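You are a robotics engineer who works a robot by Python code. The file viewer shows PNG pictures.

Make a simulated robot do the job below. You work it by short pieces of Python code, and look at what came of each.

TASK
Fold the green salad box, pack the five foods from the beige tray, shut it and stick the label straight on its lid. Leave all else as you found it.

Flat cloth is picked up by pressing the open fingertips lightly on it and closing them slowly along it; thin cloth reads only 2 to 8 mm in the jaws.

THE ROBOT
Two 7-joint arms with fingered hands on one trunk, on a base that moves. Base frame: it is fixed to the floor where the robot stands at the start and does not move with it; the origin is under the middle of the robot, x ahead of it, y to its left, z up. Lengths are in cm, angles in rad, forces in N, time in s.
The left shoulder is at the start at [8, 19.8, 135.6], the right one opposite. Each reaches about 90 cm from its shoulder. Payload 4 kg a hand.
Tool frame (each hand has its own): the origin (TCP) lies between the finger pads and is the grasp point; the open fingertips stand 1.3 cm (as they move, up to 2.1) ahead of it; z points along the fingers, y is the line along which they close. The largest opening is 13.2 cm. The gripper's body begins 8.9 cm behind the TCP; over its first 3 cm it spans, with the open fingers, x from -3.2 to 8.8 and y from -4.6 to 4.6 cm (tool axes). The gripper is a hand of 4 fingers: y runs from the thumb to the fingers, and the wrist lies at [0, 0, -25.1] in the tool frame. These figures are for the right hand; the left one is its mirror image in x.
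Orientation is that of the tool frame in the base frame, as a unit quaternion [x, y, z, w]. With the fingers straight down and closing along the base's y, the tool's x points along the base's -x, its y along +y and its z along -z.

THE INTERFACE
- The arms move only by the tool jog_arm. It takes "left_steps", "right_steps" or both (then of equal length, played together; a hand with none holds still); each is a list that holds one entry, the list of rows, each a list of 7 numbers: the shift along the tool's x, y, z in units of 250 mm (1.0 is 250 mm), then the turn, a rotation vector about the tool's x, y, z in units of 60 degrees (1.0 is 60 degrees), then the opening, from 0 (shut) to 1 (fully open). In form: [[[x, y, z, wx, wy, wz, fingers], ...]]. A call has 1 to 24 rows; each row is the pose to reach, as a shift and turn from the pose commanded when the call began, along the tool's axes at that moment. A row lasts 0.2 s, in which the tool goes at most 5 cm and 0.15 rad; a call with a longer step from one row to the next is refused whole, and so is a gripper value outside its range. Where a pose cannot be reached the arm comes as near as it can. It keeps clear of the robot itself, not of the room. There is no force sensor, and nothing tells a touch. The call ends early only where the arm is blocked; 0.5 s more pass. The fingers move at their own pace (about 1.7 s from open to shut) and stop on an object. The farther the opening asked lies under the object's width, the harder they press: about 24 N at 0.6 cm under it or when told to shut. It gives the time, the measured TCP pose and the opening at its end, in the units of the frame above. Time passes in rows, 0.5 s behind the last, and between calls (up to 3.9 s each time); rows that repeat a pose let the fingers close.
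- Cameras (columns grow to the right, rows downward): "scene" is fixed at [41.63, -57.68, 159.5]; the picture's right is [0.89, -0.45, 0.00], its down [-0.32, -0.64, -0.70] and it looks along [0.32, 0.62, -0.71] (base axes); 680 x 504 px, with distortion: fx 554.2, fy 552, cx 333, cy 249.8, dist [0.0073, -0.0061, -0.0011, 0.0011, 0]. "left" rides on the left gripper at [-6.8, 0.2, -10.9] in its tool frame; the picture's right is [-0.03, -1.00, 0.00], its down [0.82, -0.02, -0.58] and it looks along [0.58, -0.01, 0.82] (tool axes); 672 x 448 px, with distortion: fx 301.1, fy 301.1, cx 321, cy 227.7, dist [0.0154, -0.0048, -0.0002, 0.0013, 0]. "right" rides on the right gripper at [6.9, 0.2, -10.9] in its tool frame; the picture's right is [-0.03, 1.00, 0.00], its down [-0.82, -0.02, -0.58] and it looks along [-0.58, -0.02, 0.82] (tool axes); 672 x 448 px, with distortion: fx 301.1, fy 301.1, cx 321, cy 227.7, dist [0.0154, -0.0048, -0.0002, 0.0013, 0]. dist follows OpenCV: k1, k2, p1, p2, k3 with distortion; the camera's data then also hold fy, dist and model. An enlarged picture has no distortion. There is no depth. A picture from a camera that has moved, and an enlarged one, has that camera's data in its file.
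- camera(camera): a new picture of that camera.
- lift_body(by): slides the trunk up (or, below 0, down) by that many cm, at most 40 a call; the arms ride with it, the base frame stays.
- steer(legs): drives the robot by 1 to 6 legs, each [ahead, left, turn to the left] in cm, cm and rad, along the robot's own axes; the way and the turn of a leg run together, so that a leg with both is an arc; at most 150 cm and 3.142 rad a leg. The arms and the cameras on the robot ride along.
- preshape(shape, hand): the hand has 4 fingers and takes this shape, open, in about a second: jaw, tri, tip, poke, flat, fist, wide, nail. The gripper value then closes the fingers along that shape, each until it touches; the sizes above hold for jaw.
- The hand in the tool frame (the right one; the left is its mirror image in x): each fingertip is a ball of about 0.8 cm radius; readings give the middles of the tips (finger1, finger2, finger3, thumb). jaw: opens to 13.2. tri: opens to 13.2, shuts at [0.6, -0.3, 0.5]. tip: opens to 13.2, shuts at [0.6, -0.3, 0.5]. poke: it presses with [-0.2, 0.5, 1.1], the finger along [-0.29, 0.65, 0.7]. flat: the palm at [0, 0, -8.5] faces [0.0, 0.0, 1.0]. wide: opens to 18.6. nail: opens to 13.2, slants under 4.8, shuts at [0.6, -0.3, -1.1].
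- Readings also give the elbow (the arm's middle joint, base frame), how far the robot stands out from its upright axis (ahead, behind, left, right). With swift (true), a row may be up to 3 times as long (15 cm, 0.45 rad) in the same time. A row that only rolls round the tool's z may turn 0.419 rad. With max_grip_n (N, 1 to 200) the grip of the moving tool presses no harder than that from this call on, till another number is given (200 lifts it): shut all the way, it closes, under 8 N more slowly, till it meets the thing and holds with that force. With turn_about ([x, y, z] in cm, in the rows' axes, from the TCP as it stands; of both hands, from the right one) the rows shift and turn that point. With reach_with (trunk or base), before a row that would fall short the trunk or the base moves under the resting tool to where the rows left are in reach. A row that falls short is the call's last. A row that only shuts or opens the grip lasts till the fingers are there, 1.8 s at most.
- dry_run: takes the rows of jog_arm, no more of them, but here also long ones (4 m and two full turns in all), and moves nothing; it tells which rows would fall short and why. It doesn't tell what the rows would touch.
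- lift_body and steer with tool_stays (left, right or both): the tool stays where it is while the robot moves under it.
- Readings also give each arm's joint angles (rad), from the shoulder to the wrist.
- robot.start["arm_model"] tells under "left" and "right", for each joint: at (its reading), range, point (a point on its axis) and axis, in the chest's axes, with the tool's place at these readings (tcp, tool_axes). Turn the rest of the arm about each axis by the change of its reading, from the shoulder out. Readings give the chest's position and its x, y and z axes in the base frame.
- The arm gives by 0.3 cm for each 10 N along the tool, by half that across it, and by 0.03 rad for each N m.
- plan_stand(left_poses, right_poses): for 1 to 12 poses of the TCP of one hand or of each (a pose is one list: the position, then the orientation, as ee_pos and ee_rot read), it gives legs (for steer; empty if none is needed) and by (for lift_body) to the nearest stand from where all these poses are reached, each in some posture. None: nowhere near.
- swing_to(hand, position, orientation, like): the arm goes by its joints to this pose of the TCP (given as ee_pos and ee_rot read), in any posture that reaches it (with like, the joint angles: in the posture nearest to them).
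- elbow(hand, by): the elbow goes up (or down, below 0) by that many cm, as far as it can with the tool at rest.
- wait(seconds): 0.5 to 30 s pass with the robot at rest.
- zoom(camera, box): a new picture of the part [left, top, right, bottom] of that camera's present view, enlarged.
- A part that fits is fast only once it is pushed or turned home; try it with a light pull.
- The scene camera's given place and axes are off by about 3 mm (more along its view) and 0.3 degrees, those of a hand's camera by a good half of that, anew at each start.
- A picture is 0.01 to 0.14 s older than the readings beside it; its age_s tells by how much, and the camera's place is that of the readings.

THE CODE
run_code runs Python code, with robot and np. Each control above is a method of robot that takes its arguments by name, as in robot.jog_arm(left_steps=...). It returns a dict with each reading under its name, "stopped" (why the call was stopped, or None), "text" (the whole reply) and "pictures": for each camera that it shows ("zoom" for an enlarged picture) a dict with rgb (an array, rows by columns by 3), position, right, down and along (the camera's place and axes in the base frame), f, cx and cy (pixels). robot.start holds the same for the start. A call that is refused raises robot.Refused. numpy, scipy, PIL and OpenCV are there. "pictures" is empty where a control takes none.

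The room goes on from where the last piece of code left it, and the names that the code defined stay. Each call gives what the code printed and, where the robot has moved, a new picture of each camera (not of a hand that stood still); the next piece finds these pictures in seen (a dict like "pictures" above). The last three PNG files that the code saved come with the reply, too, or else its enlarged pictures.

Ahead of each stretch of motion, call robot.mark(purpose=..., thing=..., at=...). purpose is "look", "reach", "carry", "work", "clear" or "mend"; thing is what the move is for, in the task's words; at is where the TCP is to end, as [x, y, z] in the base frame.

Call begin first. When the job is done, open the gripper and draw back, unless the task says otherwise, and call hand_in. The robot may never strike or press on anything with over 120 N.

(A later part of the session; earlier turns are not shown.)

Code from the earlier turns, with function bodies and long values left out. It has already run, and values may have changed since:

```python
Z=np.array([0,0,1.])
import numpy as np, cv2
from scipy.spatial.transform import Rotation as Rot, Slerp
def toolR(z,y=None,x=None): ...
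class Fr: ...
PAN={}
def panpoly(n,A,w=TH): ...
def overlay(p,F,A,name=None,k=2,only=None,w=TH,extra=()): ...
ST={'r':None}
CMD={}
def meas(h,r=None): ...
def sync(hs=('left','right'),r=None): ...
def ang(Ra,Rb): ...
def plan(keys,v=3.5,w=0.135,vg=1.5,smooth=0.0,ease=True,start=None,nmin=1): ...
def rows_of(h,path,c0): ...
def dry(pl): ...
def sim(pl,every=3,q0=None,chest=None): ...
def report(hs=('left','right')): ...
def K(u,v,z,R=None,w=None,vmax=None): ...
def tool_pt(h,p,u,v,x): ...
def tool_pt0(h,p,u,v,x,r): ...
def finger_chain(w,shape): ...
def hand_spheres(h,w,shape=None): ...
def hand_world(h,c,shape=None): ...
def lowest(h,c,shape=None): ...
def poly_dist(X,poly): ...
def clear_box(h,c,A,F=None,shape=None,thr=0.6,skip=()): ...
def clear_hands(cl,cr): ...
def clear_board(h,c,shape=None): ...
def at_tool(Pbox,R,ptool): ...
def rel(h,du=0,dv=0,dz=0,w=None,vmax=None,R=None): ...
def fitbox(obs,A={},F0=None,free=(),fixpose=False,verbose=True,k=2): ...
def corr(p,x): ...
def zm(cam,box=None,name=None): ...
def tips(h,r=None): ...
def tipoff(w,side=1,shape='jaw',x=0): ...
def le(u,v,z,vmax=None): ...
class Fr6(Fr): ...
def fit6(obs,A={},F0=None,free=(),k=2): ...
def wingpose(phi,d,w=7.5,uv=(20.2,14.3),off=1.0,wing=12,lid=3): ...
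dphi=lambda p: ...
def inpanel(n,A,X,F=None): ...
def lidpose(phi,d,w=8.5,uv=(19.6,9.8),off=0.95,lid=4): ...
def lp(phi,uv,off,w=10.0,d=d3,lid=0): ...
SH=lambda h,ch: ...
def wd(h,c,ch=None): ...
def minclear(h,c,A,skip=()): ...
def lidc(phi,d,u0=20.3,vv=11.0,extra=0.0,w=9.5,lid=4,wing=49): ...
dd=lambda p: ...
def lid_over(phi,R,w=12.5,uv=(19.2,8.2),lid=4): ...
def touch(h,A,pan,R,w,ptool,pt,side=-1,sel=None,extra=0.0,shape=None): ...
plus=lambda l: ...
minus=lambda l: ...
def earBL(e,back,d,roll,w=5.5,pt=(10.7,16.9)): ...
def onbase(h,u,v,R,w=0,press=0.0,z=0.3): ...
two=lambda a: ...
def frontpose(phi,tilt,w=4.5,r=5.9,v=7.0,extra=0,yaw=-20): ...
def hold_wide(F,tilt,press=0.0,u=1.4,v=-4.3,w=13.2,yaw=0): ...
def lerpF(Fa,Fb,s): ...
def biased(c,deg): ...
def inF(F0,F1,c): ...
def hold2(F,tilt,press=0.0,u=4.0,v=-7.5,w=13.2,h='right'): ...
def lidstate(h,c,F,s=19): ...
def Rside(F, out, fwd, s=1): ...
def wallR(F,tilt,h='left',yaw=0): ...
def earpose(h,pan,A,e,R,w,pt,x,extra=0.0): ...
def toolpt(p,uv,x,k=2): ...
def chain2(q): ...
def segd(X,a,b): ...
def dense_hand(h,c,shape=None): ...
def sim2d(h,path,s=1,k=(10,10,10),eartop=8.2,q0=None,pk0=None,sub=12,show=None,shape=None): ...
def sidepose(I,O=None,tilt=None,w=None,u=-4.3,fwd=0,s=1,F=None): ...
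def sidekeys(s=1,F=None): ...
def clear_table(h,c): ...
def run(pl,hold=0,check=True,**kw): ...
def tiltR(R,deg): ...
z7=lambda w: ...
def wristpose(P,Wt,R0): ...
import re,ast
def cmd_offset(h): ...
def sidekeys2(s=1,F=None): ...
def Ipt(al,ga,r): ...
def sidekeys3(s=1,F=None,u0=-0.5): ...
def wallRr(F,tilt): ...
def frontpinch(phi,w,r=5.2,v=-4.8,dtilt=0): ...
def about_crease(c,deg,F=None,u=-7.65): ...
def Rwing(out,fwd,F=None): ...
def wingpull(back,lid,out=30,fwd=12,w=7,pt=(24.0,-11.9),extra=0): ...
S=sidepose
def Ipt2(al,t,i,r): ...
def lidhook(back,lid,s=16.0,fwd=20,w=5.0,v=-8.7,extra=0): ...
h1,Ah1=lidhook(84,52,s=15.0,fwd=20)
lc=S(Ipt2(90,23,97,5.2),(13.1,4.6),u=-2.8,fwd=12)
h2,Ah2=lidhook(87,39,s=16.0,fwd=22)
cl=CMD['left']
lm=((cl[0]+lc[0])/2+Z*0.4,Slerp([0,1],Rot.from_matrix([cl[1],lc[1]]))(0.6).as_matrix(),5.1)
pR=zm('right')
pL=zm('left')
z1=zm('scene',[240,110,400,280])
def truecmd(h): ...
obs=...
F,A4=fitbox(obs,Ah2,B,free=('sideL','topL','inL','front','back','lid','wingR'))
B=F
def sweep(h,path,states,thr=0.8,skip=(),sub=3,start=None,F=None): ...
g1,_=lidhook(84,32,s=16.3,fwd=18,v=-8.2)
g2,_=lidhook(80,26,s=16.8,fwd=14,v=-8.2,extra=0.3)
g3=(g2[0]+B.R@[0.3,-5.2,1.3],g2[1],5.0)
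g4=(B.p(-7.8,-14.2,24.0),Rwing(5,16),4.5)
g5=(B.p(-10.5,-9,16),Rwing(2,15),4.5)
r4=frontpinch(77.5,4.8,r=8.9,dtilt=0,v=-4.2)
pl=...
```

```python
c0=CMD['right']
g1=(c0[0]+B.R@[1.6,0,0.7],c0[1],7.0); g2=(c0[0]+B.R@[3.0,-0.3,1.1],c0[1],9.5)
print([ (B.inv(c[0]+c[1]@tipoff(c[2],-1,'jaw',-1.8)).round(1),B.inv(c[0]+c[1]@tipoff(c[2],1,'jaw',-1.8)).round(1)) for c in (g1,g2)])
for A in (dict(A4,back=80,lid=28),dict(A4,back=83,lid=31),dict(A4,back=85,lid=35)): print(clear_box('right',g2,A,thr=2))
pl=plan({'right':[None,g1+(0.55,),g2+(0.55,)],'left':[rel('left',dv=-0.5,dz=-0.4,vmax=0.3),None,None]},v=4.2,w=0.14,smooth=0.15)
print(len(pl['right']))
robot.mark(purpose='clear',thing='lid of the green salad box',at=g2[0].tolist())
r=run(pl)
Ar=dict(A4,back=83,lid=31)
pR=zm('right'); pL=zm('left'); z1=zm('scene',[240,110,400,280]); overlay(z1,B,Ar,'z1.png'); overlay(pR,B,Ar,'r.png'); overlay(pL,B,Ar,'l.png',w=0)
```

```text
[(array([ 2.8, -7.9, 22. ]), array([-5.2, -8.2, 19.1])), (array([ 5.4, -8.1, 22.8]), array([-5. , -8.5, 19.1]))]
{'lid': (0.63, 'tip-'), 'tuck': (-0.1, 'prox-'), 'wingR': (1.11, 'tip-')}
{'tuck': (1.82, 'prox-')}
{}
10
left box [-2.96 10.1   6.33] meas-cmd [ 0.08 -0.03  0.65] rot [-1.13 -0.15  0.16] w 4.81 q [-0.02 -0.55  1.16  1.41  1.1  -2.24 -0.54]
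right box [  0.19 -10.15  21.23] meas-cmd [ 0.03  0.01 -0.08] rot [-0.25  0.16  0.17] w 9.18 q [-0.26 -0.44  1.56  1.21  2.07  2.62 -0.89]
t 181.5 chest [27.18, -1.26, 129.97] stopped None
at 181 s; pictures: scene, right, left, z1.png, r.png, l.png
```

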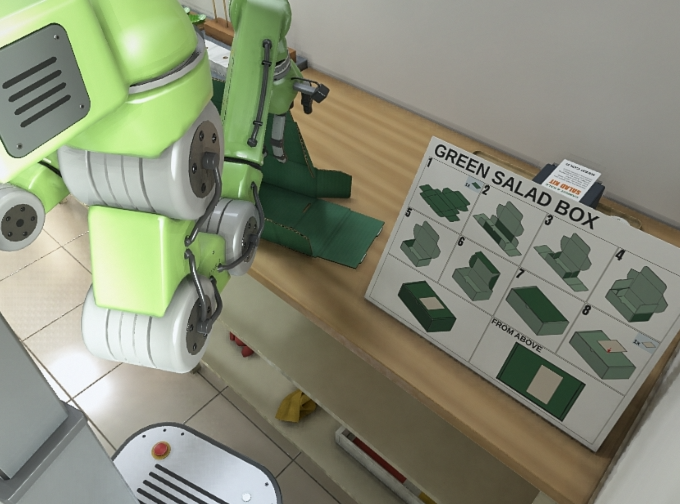

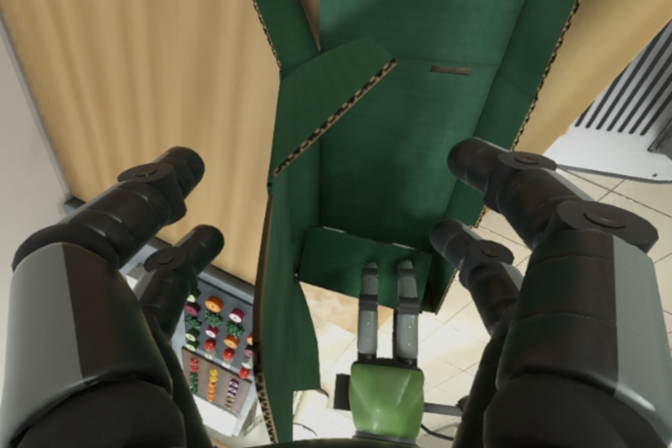

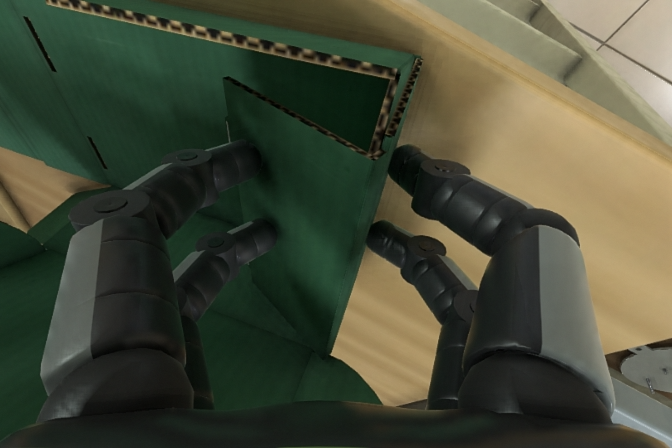

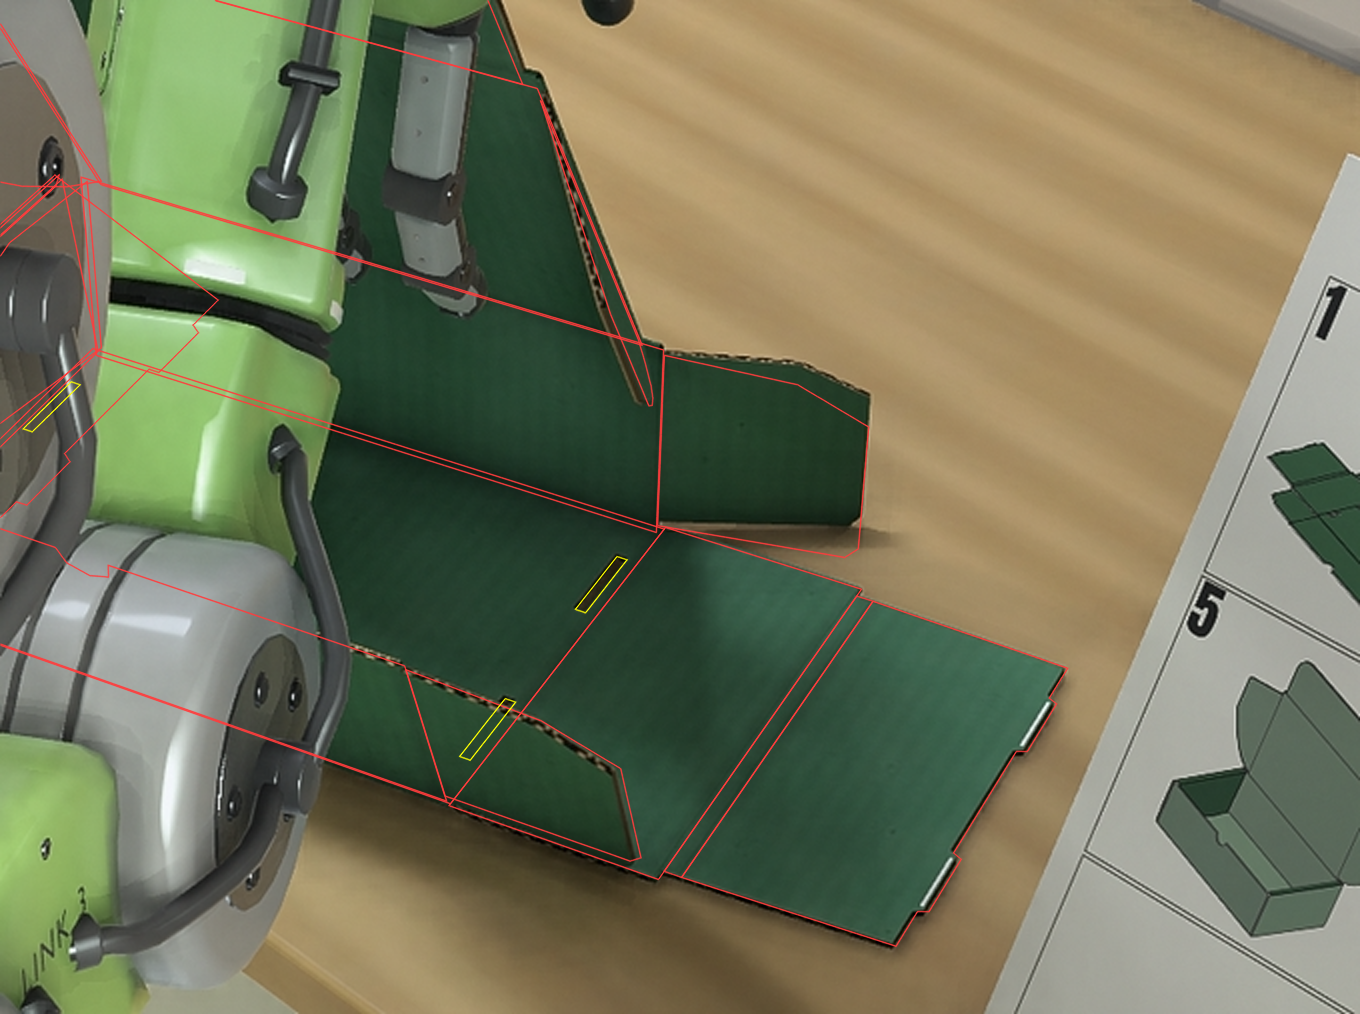

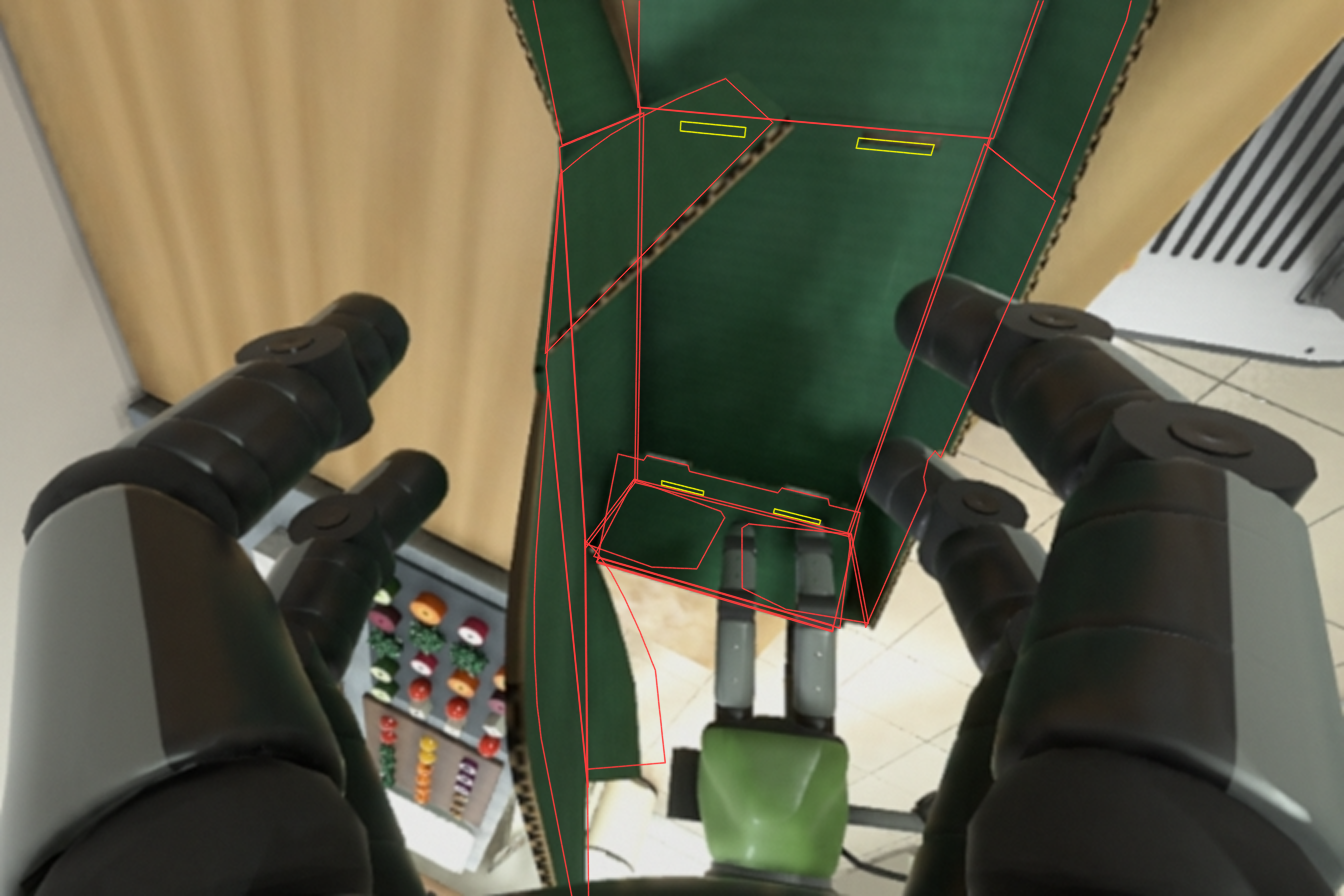

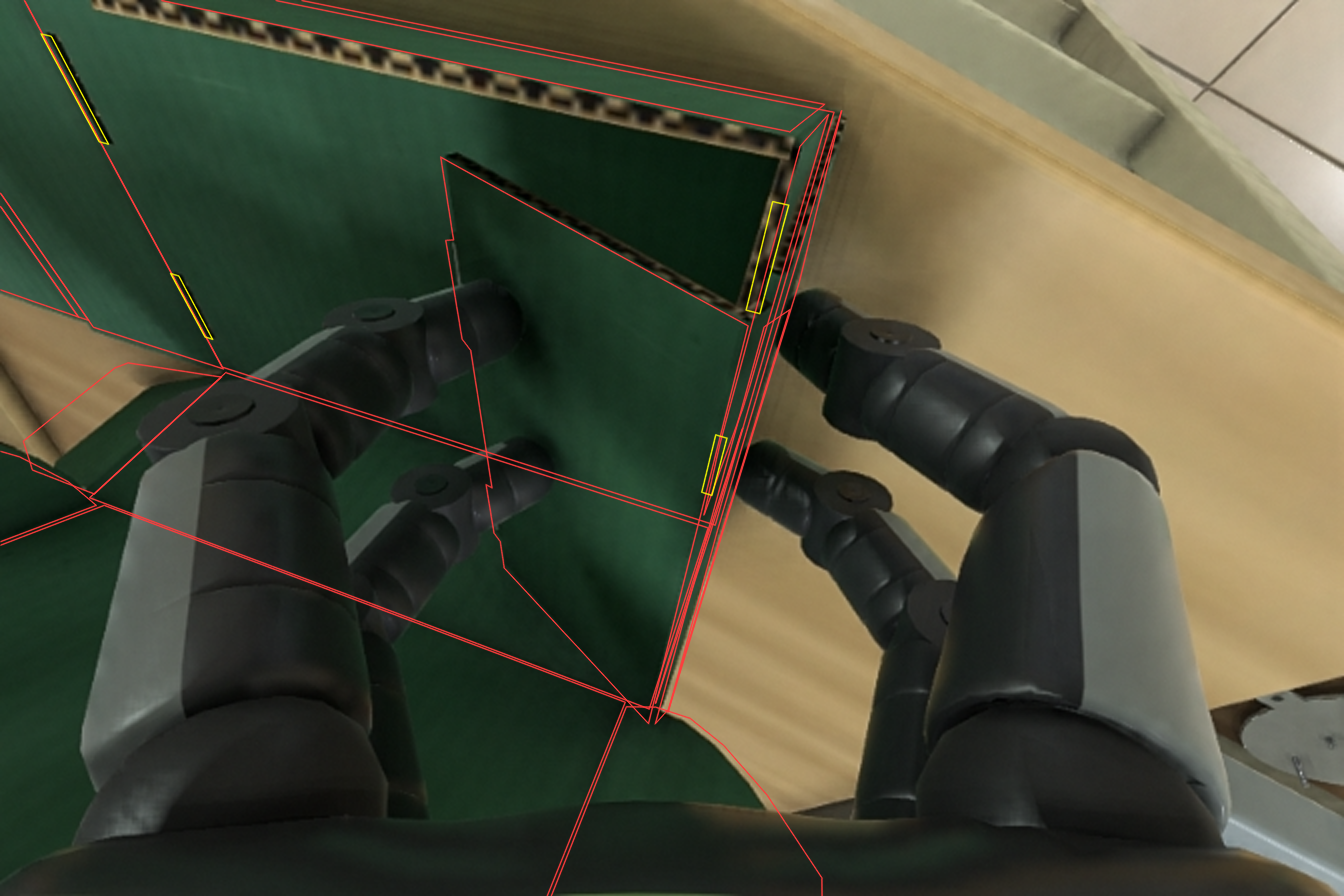

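```python
A4=dict(A4,back=83.5,lid=28.5,wingR=53,wingL=22,earBR=-25)
c0=CMD['right']
g3=(B.p(-0.5,-16.0,22.0),Rwing(6,22),7.0); g4=(B.p(-6.5,-16.5,20.0),Rwing(5,24),4.8); g5=(B.p(-10.0,-11,14),Rwing(2,17),4.5); r4=frontpinch(77.7,4.8,r=8.9,dtilt=0,v=-4.2)
pl=plan({'right':[g3+(3,),g4,g5,r4]},v=4.0,w=0.14,smooth=0.15)
print(len(pl['right']),[round(wd('right',c)) for c in pl['right']])
bad=sweep('right',pl['right'],[A4,dict(A4,lid=31,wingR=58)],thr=1.2)
sim(pl,every=2); print(dry(pl).split('\n')[0])
```

```text
9 [34, 32, 30, 26, 26, 27, 29, 32, 34]
right 9 rows; max err 0.00 cm 0.000 rad
   0 [-0.23 -0.45  1.54  1.25  2.09  2.61 -0.89] 0.00 elbow [-33. -19.  26.]
   2 [-0.1  -0.61  1.53  1.46  2.14  2.61 -0.93] 0.00 elbow [-36. -20.  25.]
   4 [-0.21 -0.8   1.41  1.73  2.1   2.56 -0.83] 0.00 elbow [-41. -21.  23.]
   6 [-0.44 -0.74  1.31  1.65  2.02  2.55 -0.64] 0.00 elbow [-41. -21.  21.]
   8 [-0.58 -0.6   1.24  1.49  2.01  2.53 -0.5 ] 0.00 elbow [-39. -19.  21.]
every row is in reach
at 181 s; pictures: scene
```

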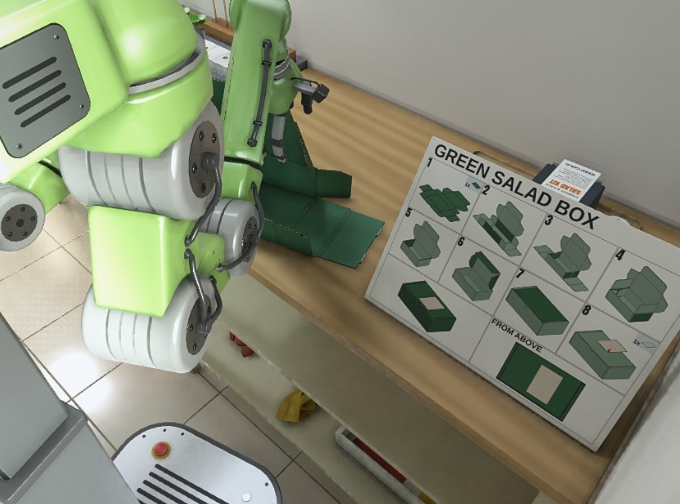

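```python
g4=(B.p(-6.3,-16.3,19.6),Rwing(5,19),4.8); g5=(B.p(-9.6,-11,13.6),Rwing(2,14),4.5)
cpn=frontpinch(77.7,0.0,dtilt=0,v=-4.2); r5=frontpinch(77.7,3.2,dtilt=0,v=-4.2)
pl=plan({'right':[g3+(3,),g4,g5,r4,r5+(2.5,),cpn]},v=4.0,w=0.14,smooth=0.15)
print([round(wd('right',c)) for c in pl['right']])
bad=sweep('right',pl['right'][:-2],[A4,dict(A4,lid=31,wingR=58)],thr=0.9)
if not bad:
    robot.mark(purpose='reach',thing='front wall of the green salad box',at=cpn[0].tolist())
    r=run(pl,hold=1)
    pR=zm('right'); z1=zm('scene',[240,110,400,280]); overlay(z1,B,A4,'z1.png'); overlay(pR,B,A4,'r.png')
```

```text
[34, 32, 31, 28, 27, 28, 29, 32, 34, 35, 36, 36, 36]
left box [-2.94 10.02  6.19] meas-cmd [ 0.09 -0.11  0.51] rot [-0.99 -0.07  0.16] w 4.77 q [-0.02 -0.55  1.16  1.41  1.1  -2.24 -0.54]
right box [-8.93 -4.14  5.4 ] meas-cmd [-0.07  0.06 -0.32] rot [-0.01 -0.13  0.16] w 0.75 q [-0.56 -0.53  1.06  1.53  2.12  2.39 -0.41]
t 185.7 chest [27.18, -1.24, 129.97] stopped None
at 186 s; pictures: scene, right, z1.png, r.png
```

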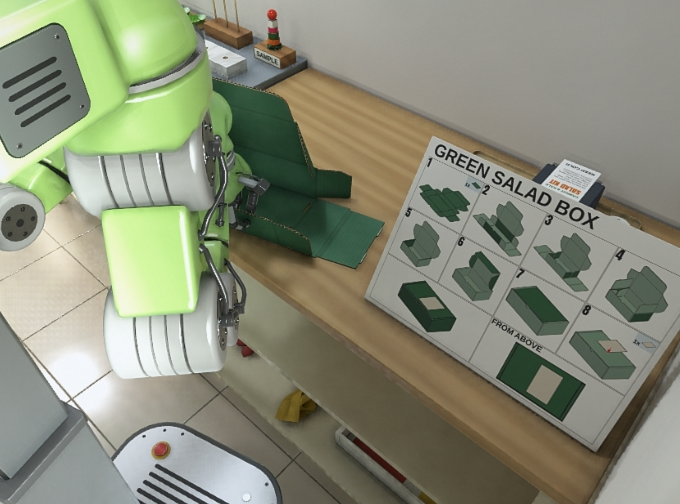

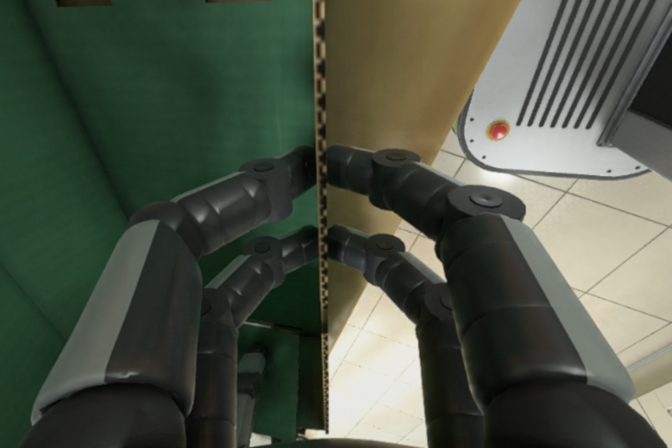

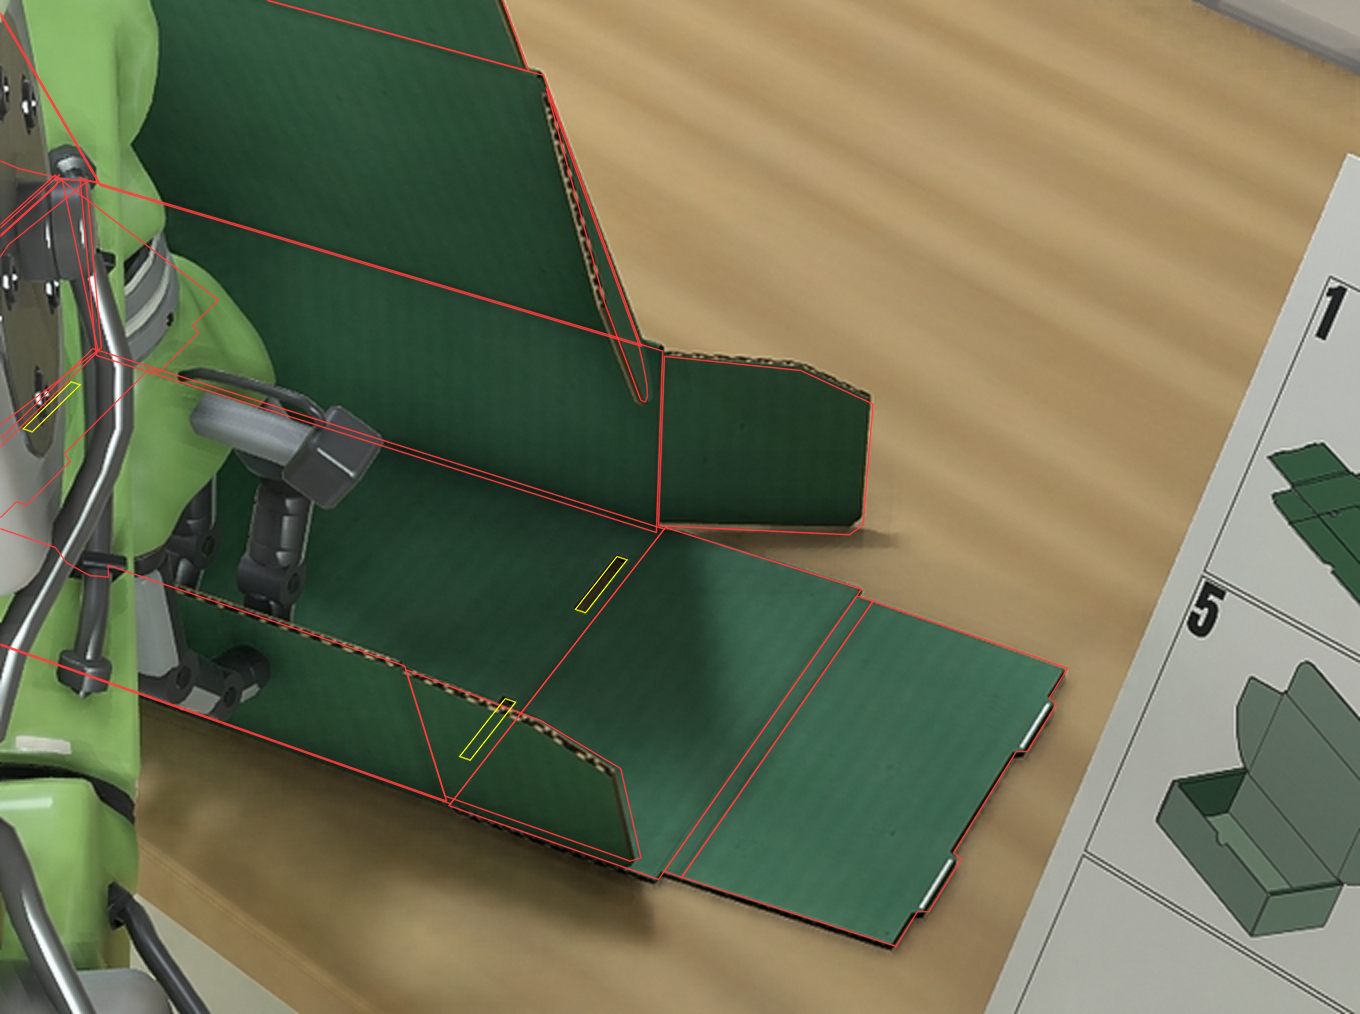

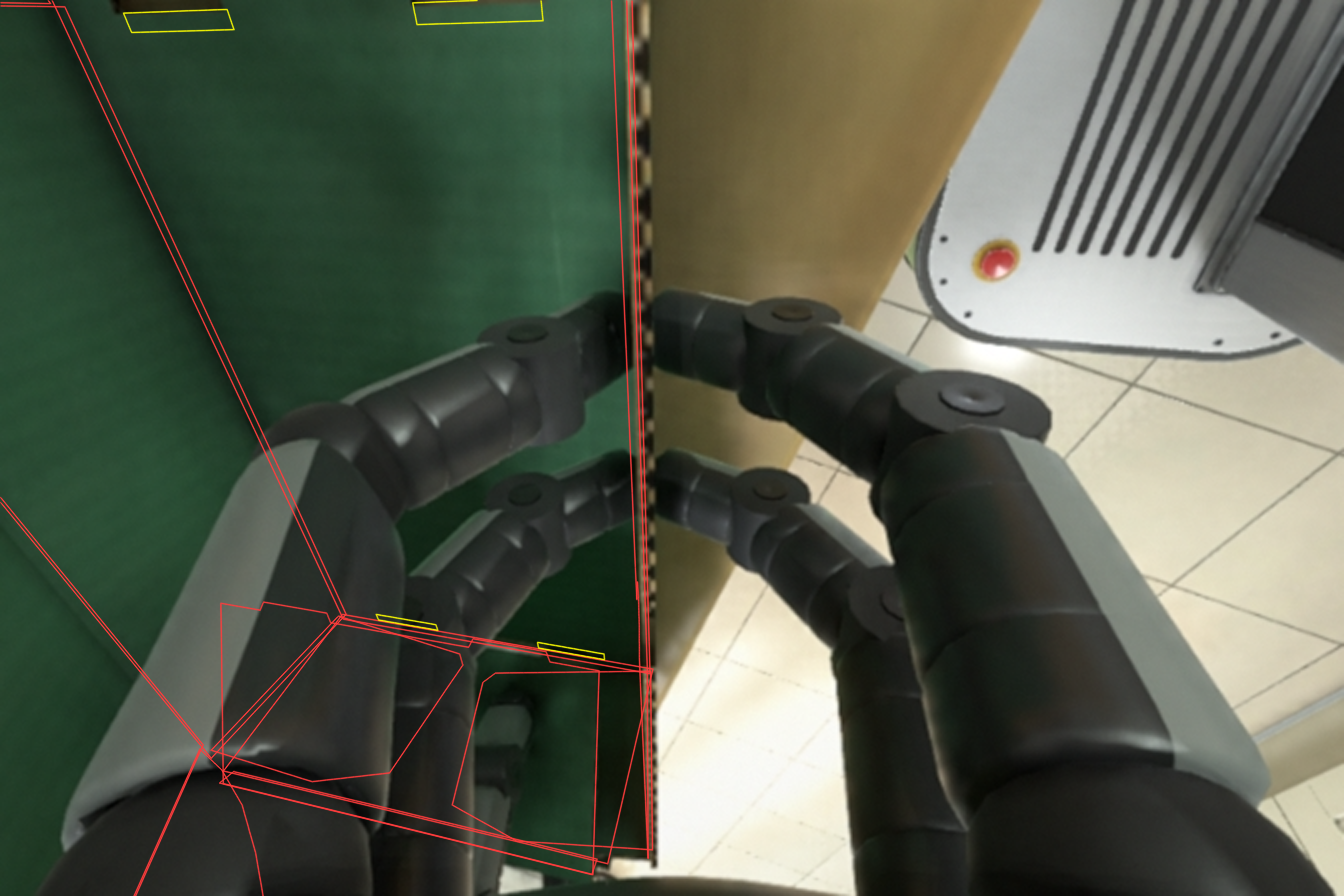

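```python
la=S(Ipt2(90,30,72,5.1),(13.1,4.8),u=-2.8,fwd=11)
rm=about_crease(CMD['right'],6.4); rb=about_crease(CMD['right'],12.8)
ks=[S(Ipt(90,118,5.0),(13.05,4.4),u=-2.7,fwd=10),S(Ipt(90,135,5.0),(13.05,3.8),u=-2.6,fwd=10),S(Ipt(90,152,4.9),(13.05,3.3),u=-2.5,fwd=10)]
pl=plan({'left':[la+(1.0,),None,None]+[k+(1.2,) for k in ks],'right':[None,rm+(0.6,),rb+(0.6,),None,None,None]},v=2,w=0.07,vg=0.7,smooth=0.15)
print(len(pl['left']))
robot.mark(purpose='work',thing='left inner wall of the green salad box',at=ks[-1][0].tolist())
r=run(pl)
A3=dict(A4,front=90,sideL=90,topL=70,inL=82)
pL=zm('left'); overlay(pL,B,A3,'l.png',w=0); z1=zm('scene',[240,110,400,280]); overlay(z1,B,A3,'z1.png')
```

```text
12
left box [-2.48 10.92  4.31] meas-cmd [0.1  0.16 0.15] rot [0.25 0.34 0.36] w 2.73 q [-0.1  -0.49  1.12  1.37  0.95 -2.26 -0.57]
right box [-7.5  -4.27  5.65] meas-cmd [ 0.1  -0.07 -0.2 ] rot [-0.15 -0.19  0.  ] w 0.77 q [-0.47 -0.4   1.23  1.16  2.04  2.65 -0.65]
t 188.6 chest [27.27, -1.07, 129.93] stopped None
at 189 s; pictures: scene, right, left, l.png, z1.png
```

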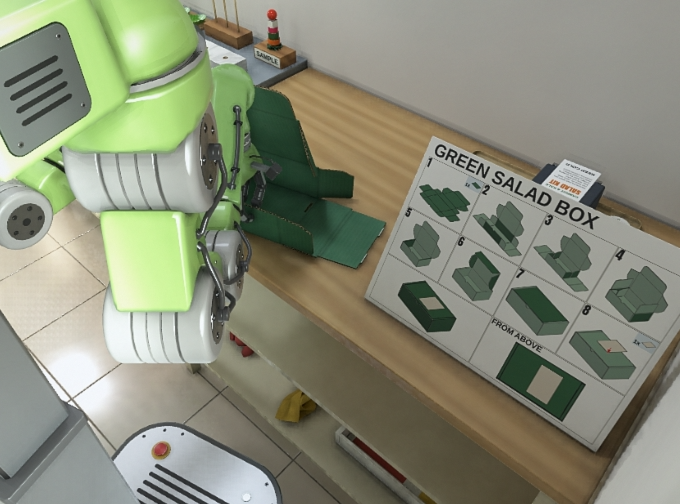

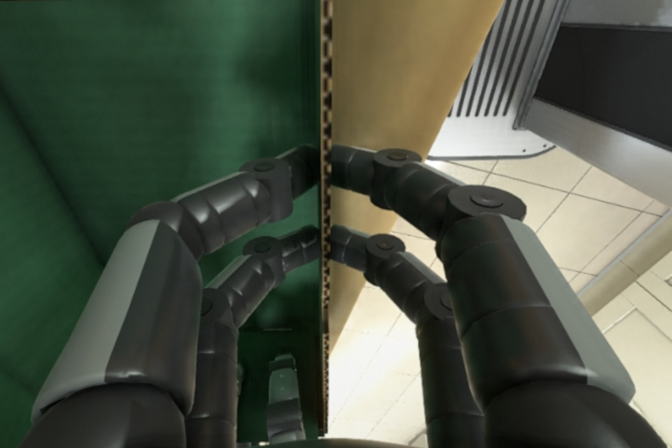

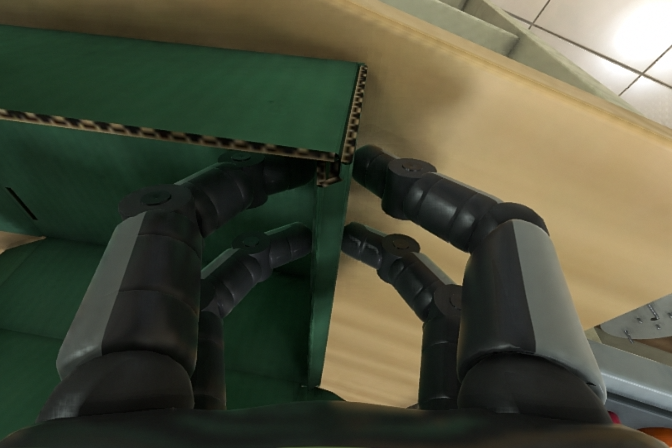

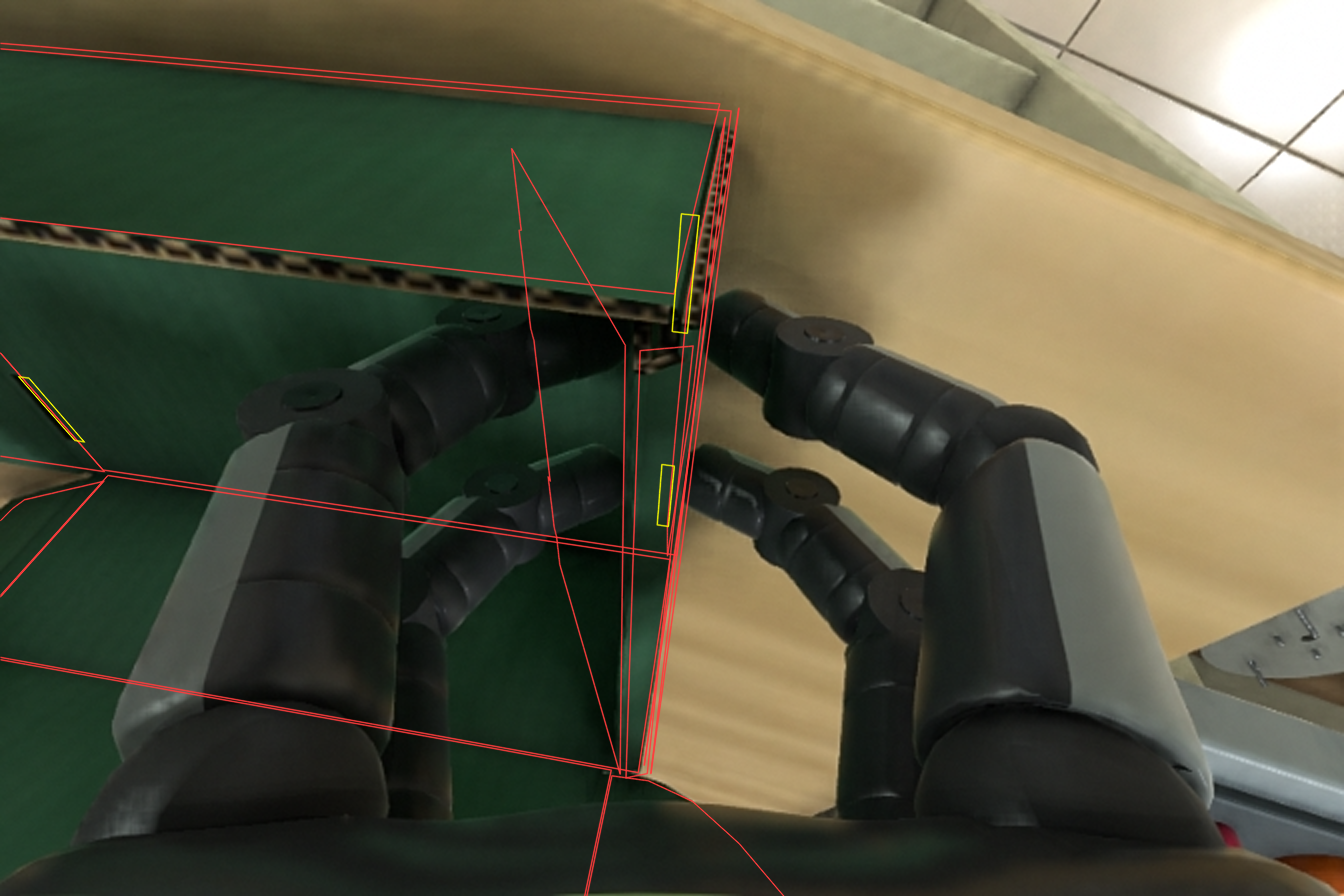

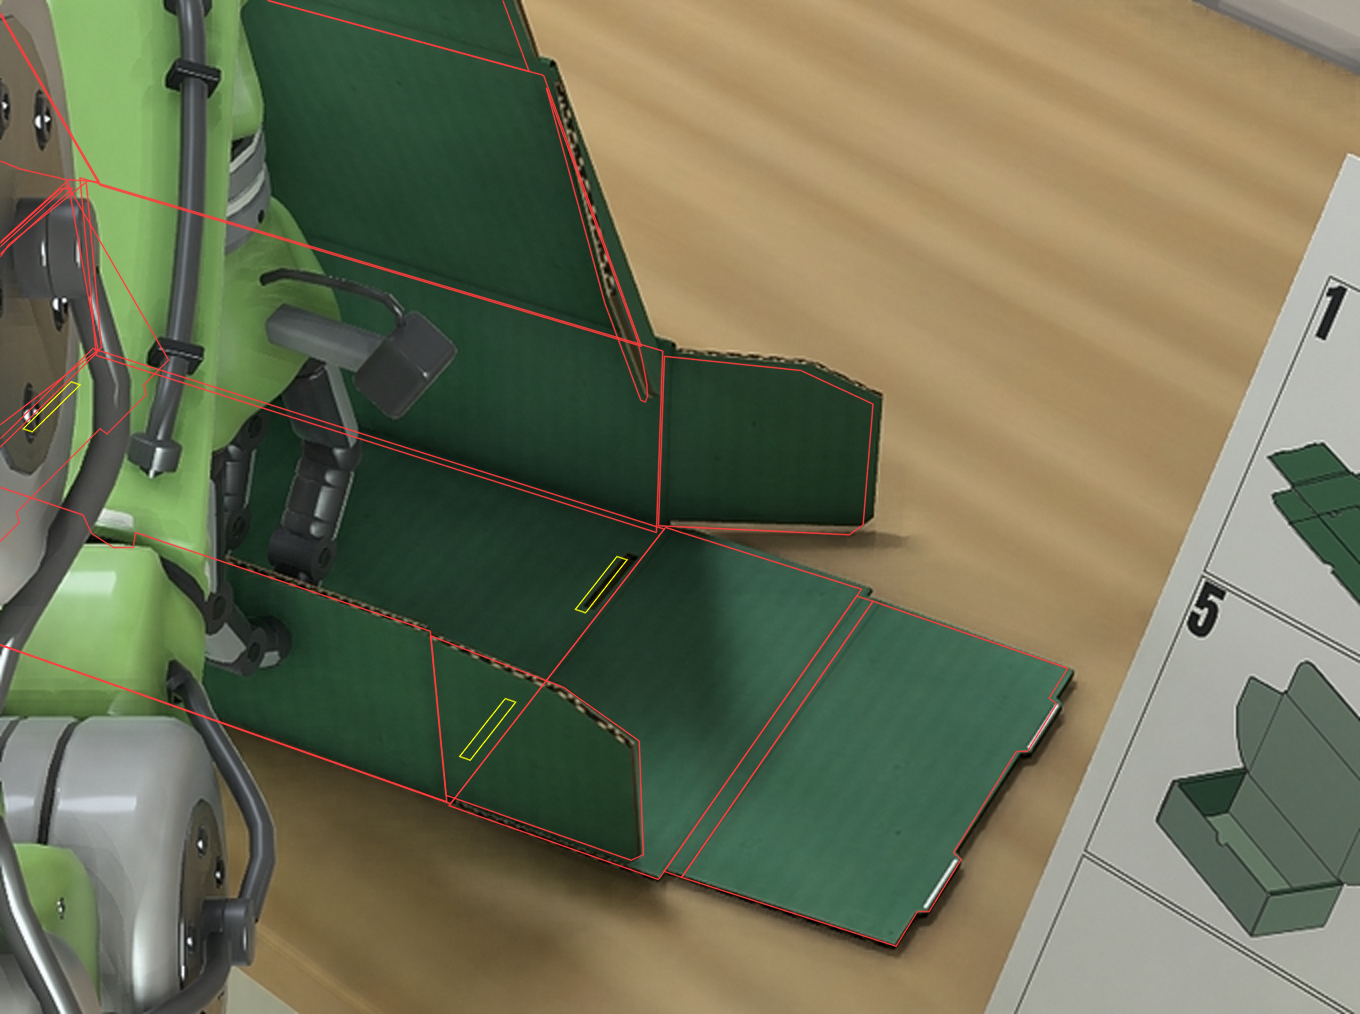

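```python
import inspect
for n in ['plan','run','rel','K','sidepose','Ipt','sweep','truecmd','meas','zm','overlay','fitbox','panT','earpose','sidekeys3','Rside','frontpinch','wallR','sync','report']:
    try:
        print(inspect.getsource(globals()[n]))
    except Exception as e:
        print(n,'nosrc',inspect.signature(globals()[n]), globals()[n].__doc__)
print(A4 if 'A4' in globals() else None)
print(A3)
```

```text
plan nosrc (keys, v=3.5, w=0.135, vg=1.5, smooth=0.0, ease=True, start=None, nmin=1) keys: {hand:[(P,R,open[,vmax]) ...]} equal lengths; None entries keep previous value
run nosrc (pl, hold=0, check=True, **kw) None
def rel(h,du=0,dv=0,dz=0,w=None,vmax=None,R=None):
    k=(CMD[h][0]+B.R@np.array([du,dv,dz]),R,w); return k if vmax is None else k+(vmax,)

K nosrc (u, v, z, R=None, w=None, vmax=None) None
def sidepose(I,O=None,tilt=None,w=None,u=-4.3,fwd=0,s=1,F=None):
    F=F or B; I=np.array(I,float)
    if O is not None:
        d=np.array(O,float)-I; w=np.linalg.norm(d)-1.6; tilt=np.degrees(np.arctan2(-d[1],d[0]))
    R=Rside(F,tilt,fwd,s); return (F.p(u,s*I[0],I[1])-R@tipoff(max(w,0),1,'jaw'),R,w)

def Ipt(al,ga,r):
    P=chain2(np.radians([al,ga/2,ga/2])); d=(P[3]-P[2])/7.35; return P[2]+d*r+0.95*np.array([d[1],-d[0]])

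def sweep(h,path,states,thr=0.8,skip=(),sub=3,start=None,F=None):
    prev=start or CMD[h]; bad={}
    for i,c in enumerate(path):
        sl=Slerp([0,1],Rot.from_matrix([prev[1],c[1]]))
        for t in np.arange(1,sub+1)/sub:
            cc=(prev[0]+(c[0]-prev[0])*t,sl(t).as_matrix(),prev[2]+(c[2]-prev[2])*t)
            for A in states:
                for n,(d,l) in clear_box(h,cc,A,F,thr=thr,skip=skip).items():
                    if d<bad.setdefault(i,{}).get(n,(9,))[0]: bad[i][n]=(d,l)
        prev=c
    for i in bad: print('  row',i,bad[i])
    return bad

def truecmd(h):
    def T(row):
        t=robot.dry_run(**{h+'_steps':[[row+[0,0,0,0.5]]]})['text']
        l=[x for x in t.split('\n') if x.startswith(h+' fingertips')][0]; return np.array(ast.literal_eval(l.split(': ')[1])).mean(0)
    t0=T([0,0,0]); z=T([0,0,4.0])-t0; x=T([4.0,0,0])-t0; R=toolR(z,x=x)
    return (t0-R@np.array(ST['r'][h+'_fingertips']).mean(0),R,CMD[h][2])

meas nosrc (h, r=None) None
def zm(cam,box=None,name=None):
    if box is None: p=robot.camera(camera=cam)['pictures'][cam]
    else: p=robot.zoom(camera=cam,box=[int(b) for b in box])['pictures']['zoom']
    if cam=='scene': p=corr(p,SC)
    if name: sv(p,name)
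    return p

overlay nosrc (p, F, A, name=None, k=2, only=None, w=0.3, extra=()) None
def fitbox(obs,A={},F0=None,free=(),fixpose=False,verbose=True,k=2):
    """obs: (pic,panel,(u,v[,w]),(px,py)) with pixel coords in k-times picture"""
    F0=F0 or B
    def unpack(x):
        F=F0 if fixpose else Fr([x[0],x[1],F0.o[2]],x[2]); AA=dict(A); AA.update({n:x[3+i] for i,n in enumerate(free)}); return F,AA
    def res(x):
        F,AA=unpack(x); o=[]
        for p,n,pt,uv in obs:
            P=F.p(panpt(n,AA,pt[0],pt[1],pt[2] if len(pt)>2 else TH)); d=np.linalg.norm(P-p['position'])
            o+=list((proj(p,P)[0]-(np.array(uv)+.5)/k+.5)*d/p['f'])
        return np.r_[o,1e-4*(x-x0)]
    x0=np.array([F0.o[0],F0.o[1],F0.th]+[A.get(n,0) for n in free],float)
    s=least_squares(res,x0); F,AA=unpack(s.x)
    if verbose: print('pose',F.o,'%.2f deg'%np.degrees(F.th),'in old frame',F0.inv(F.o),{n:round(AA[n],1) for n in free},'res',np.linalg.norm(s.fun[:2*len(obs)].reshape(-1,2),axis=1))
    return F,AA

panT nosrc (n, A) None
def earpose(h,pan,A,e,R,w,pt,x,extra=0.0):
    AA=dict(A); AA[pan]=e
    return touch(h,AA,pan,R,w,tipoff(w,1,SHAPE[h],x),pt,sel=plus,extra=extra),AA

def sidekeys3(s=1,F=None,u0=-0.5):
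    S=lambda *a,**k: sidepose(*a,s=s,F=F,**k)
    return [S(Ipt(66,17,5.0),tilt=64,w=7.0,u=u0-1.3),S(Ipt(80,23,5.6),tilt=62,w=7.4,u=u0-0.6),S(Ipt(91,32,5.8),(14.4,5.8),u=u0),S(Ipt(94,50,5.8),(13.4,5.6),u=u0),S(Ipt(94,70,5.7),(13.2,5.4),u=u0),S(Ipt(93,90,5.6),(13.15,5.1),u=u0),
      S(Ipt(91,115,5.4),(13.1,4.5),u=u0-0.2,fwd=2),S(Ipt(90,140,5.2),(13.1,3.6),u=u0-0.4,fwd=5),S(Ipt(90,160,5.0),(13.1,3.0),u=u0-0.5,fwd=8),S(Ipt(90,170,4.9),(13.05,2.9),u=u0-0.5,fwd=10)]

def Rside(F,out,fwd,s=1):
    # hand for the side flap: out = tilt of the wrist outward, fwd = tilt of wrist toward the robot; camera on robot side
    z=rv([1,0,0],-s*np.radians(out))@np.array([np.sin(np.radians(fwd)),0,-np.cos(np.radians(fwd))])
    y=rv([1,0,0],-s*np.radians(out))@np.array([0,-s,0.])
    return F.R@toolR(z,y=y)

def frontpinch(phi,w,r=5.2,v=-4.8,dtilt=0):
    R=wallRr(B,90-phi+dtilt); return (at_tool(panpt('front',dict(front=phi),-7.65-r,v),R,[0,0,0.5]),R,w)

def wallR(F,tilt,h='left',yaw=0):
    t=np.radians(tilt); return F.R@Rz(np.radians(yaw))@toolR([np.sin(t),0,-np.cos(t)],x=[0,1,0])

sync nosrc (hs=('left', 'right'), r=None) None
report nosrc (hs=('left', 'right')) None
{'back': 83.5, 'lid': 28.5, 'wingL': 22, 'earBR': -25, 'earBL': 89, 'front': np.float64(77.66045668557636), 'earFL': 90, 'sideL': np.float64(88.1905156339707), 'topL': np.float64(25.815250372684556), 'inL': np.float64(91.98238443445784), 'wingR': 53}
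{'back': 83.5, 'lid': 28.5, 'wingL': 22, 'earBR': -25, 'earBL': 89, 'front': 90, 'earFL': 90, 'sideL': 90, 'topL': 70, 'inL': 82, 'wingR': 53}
at 189 s; pictures: none, as the robot has not moved
```

```python
ps=zm('scene',name='cur_s'); pl_=zm('left',name='cur_l'); pr_=zm('right',name='cur_r')
```

```text
Traceback (most recent call last):
  File "code159", line 1, in <module>
    ps=zm('scene',name='cur_s'); pl_=zm('left',name='cur_l'); pr_=zm('right',name='cur_r')
  File "code23", line 14, in zm
    if name: sv(p,name)
             ~~^^^^^^^^
  File "code1", line 7, in sv
    Image.fromarray(np.asarray(p['rgb']).astype('uint8')).save(name)
    ~~~~~~~~~~~~~~~~~~~~~~~~~~~~~~~~~~~~~~~~~~~~~~~~~~~~~~~~~~^^^^^^
ValueError: unknown file extension:
at 189 s; pictures: none, as the robot has not moved
```

```python
ps=zm('scene',name='cur_s.png'); pl_=zm('left',name='cur_l.png'); pr_=zm('right',name='cur_r.png')
print(PAN)
```

```text
{'base': (None, None, None, [(-7.65, -12.07), (7.65, -12.07), (7.65, 12.07), (-7.65, 12.07)]), 'front': ('base', (-7.65, 0), (-1, 0), [(-7.65, -11.83), (-7.65, 11.83), (-15.1, 11.83), (-15.1, 1.0), (-14.4, 0.8), (-14.1, 0), (-14.4, -0.8), (-15.1, -1.0), (-15.1, -11.83)]), 'back': ('base', (7.65, 0), (1, 0), [(7.65, -11.83), (7.65, 11.83), (15.1, 11.83), (15.1, -11.83)]), 'lid': ('back', (15.1, 0), (1, 0), [(15.1, -11.0), (15.1, 11.0), (30.05, 11.0), (30.05, -11.0)]), 'tuck': ('lid', (30.05, 0), (1, 0), [(30.05, -10.5), (30.05, 10.5), (np.float64(34.9), np.float64(10.5)), (np.float64(35.66536686473018), np.float64(10.347759065022574)), (np.float64(36.31421356237309), np.float64(9.914213562373096)), (np.float64(36.74775906502257), np.float64(9.26536686473018)), (np.float64(36.9), np.float64(8.5)), (np.float64(36.9), np.float64(-8.5)), (np.float64(36.74775906502257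), np.float64(-9.26536686473018)), (np.float64(36.31421356237309), np.float64(-9.914213562373096)), (np.float64(35.66536686473018), np.float64(-10.347759065022574)), (np.float64(34.9), np.float64(-10.5))]), 'earFL': ('front', (0, 11.83), (0, 1), [(-7.95, 11.83), (-7.95, 18.6), (-8.4, 19.05), (-13.4, 19.05), (-14.6, 16.5), (-14.9, 11.83)]), 'earBL': ('back', (0, 11.83), (0, 1), [(7.95, 11.83), (7.95, 18.6), (8.4, 19.05), (13.4, 19.05), (14.6, 16.5), (14.9, 11.83)]), 'sideL': ('base', (0, 12.07), (0, 1), [(-7.75, 12.07), (7.75, 12.07), (7.75, 19.7), (-7.75, 19.7)]), 'topL': ('sideL', (0, 19.7), (0, 1), [(-7.35, 19.7), (7.35, 19.7), (7.35, 20.32), (-7.35, 20.32)]), 'inL': ('topL', (0, 20.32), (0, 1), [(-7.35, 20.32), (7.35, 20.32), (7.1, 27.67), (5.45, 27.67), (5.3, 28.0), (2.75, 28.0), (2.6, 27.67), (-2.6, 27.67), (-2.75, 28.0), (-5.3, 28.0), (-5.45, 27.67), (-7.1, 27.67)]), 'wingL': ('lid', (0, 11.0), (0, 1), [(15.3, 11.0), (15.6, 12.2), (16.4, 13.6), (17.7, 14.9), (19.5, 16.3), (21.6, 17.6), (27.1, 17.6), (29.3, 11.0)]), 'earFR': ('front', (0, -11.83), (0, -1), [(-7.95, -11.83), (-7.95, -18.6), (-8.4, -19.05), (-13.4, -19.05), (-14.6, -16.5), (-14.9, -11.83)]), 'earBR': ('back', (0, -11.83), (0, -1), [(7.95, -11.83), (7.95, -18.6), (8.4, -19.05), (13.4, -19.05), (14.6, -16.5), (14.9, -11.83)]), 'sideR': ('base', (0, -12.07), (0, -1), [(-7.75, -12.07), (7.75, -12.07), (7.75, -19.7), (-7.75, -19.7)]), 'topR': ('sideR', (0, -19.7), (0, -1), [(-7.35, -19.7), (7.35, -19.7), (7.35, -20.32), (-7.35, -20.32)]), 'inR': ('topR', (0, -20.32), (0, -1), [(-7.35, -20.32), (7.35, -20.32), (7.1, -27.67), (5.45, -27.67), (5.3, -28.0), (2.75, -28.0), (2.6, -27.67), (-2.6, -27.67), (-2.75, -28.0), (-5.3, -28.0), (-5.45, -27.67), (-7.1, -27.67)]), 'wingR': ('lid', (0, -11.0), (0, -1), [(15.3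, -11.0), (15.6, -12.2), (16.4, -13.6), (17.7, -14.9), (19.5, -16.3), (21.6, -17.6), (27.1, -17.6), (29.3, -11.0)])}
at 189 s; pictures: cur_s.png, cur_l.png, cur_r.png
```

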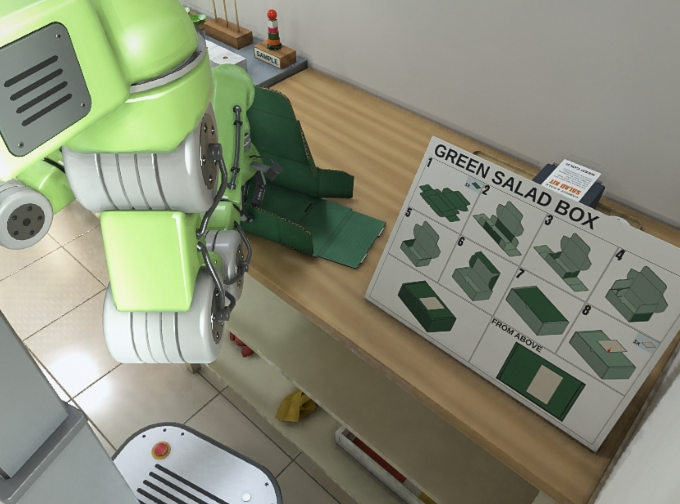

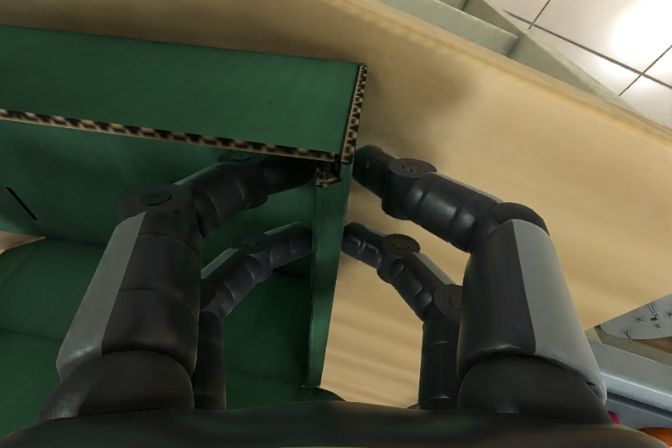

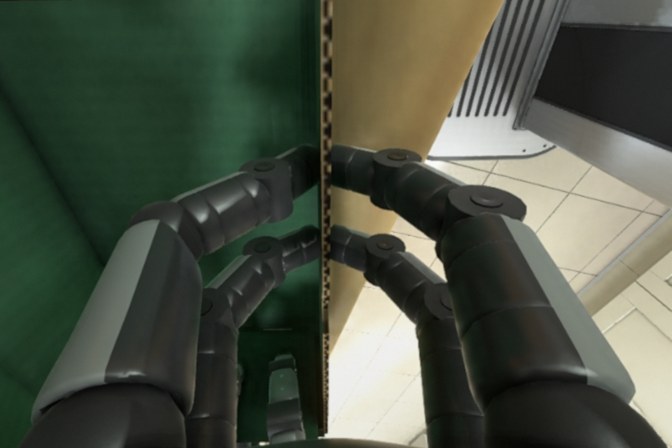

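```python
A=dict(A3); 
overlay(pl_,B,A,'o1.png'); overlay(ps,B,A,'o2.png')
report()
print(B.inv(CMD['left'][0]),CMD['left'][2])
for h in ['left','right']: print(h,B.inv(np.array(tips(h))) if True else None)
```

```text
left box [-2.48 10.92  4.31] meas-cmd [0.1  0.16 0.15] rot [0.25 0.34 0.36] w 2.73 q [-0.1  -0.49  1.12  1.37  0.95 -2.26 -0.57]
right box [-7.5  -4.27  5.65] meas-cmd [ 0.1  -0.07 -0.2 ] rot [-0.15 -0.19  0.  ] w 0.77 q [-0.47 -0.4   1.23  1.16  2.04  2.65 -0.65]
t 188.6 chest [27.27, -1.07, 129.93] stopped None
[-2.59 10.77  4.16] 3.179928641379155
left [[-4.25  9.74  4.02]
 [-0.76  9.9   4.7 ]
 [-0.66 12.47  4.12]
 [-4.33 12.58  3.4 ]]
right [[-8.14 -5.98  5.37]
 [-8.08 -2.5   5.41]
 [-6.71 -2.47  5.43]
 [-6.77 -6.19  5.3 ]]
at 189 s; pictures: o1.png, o2.png
```

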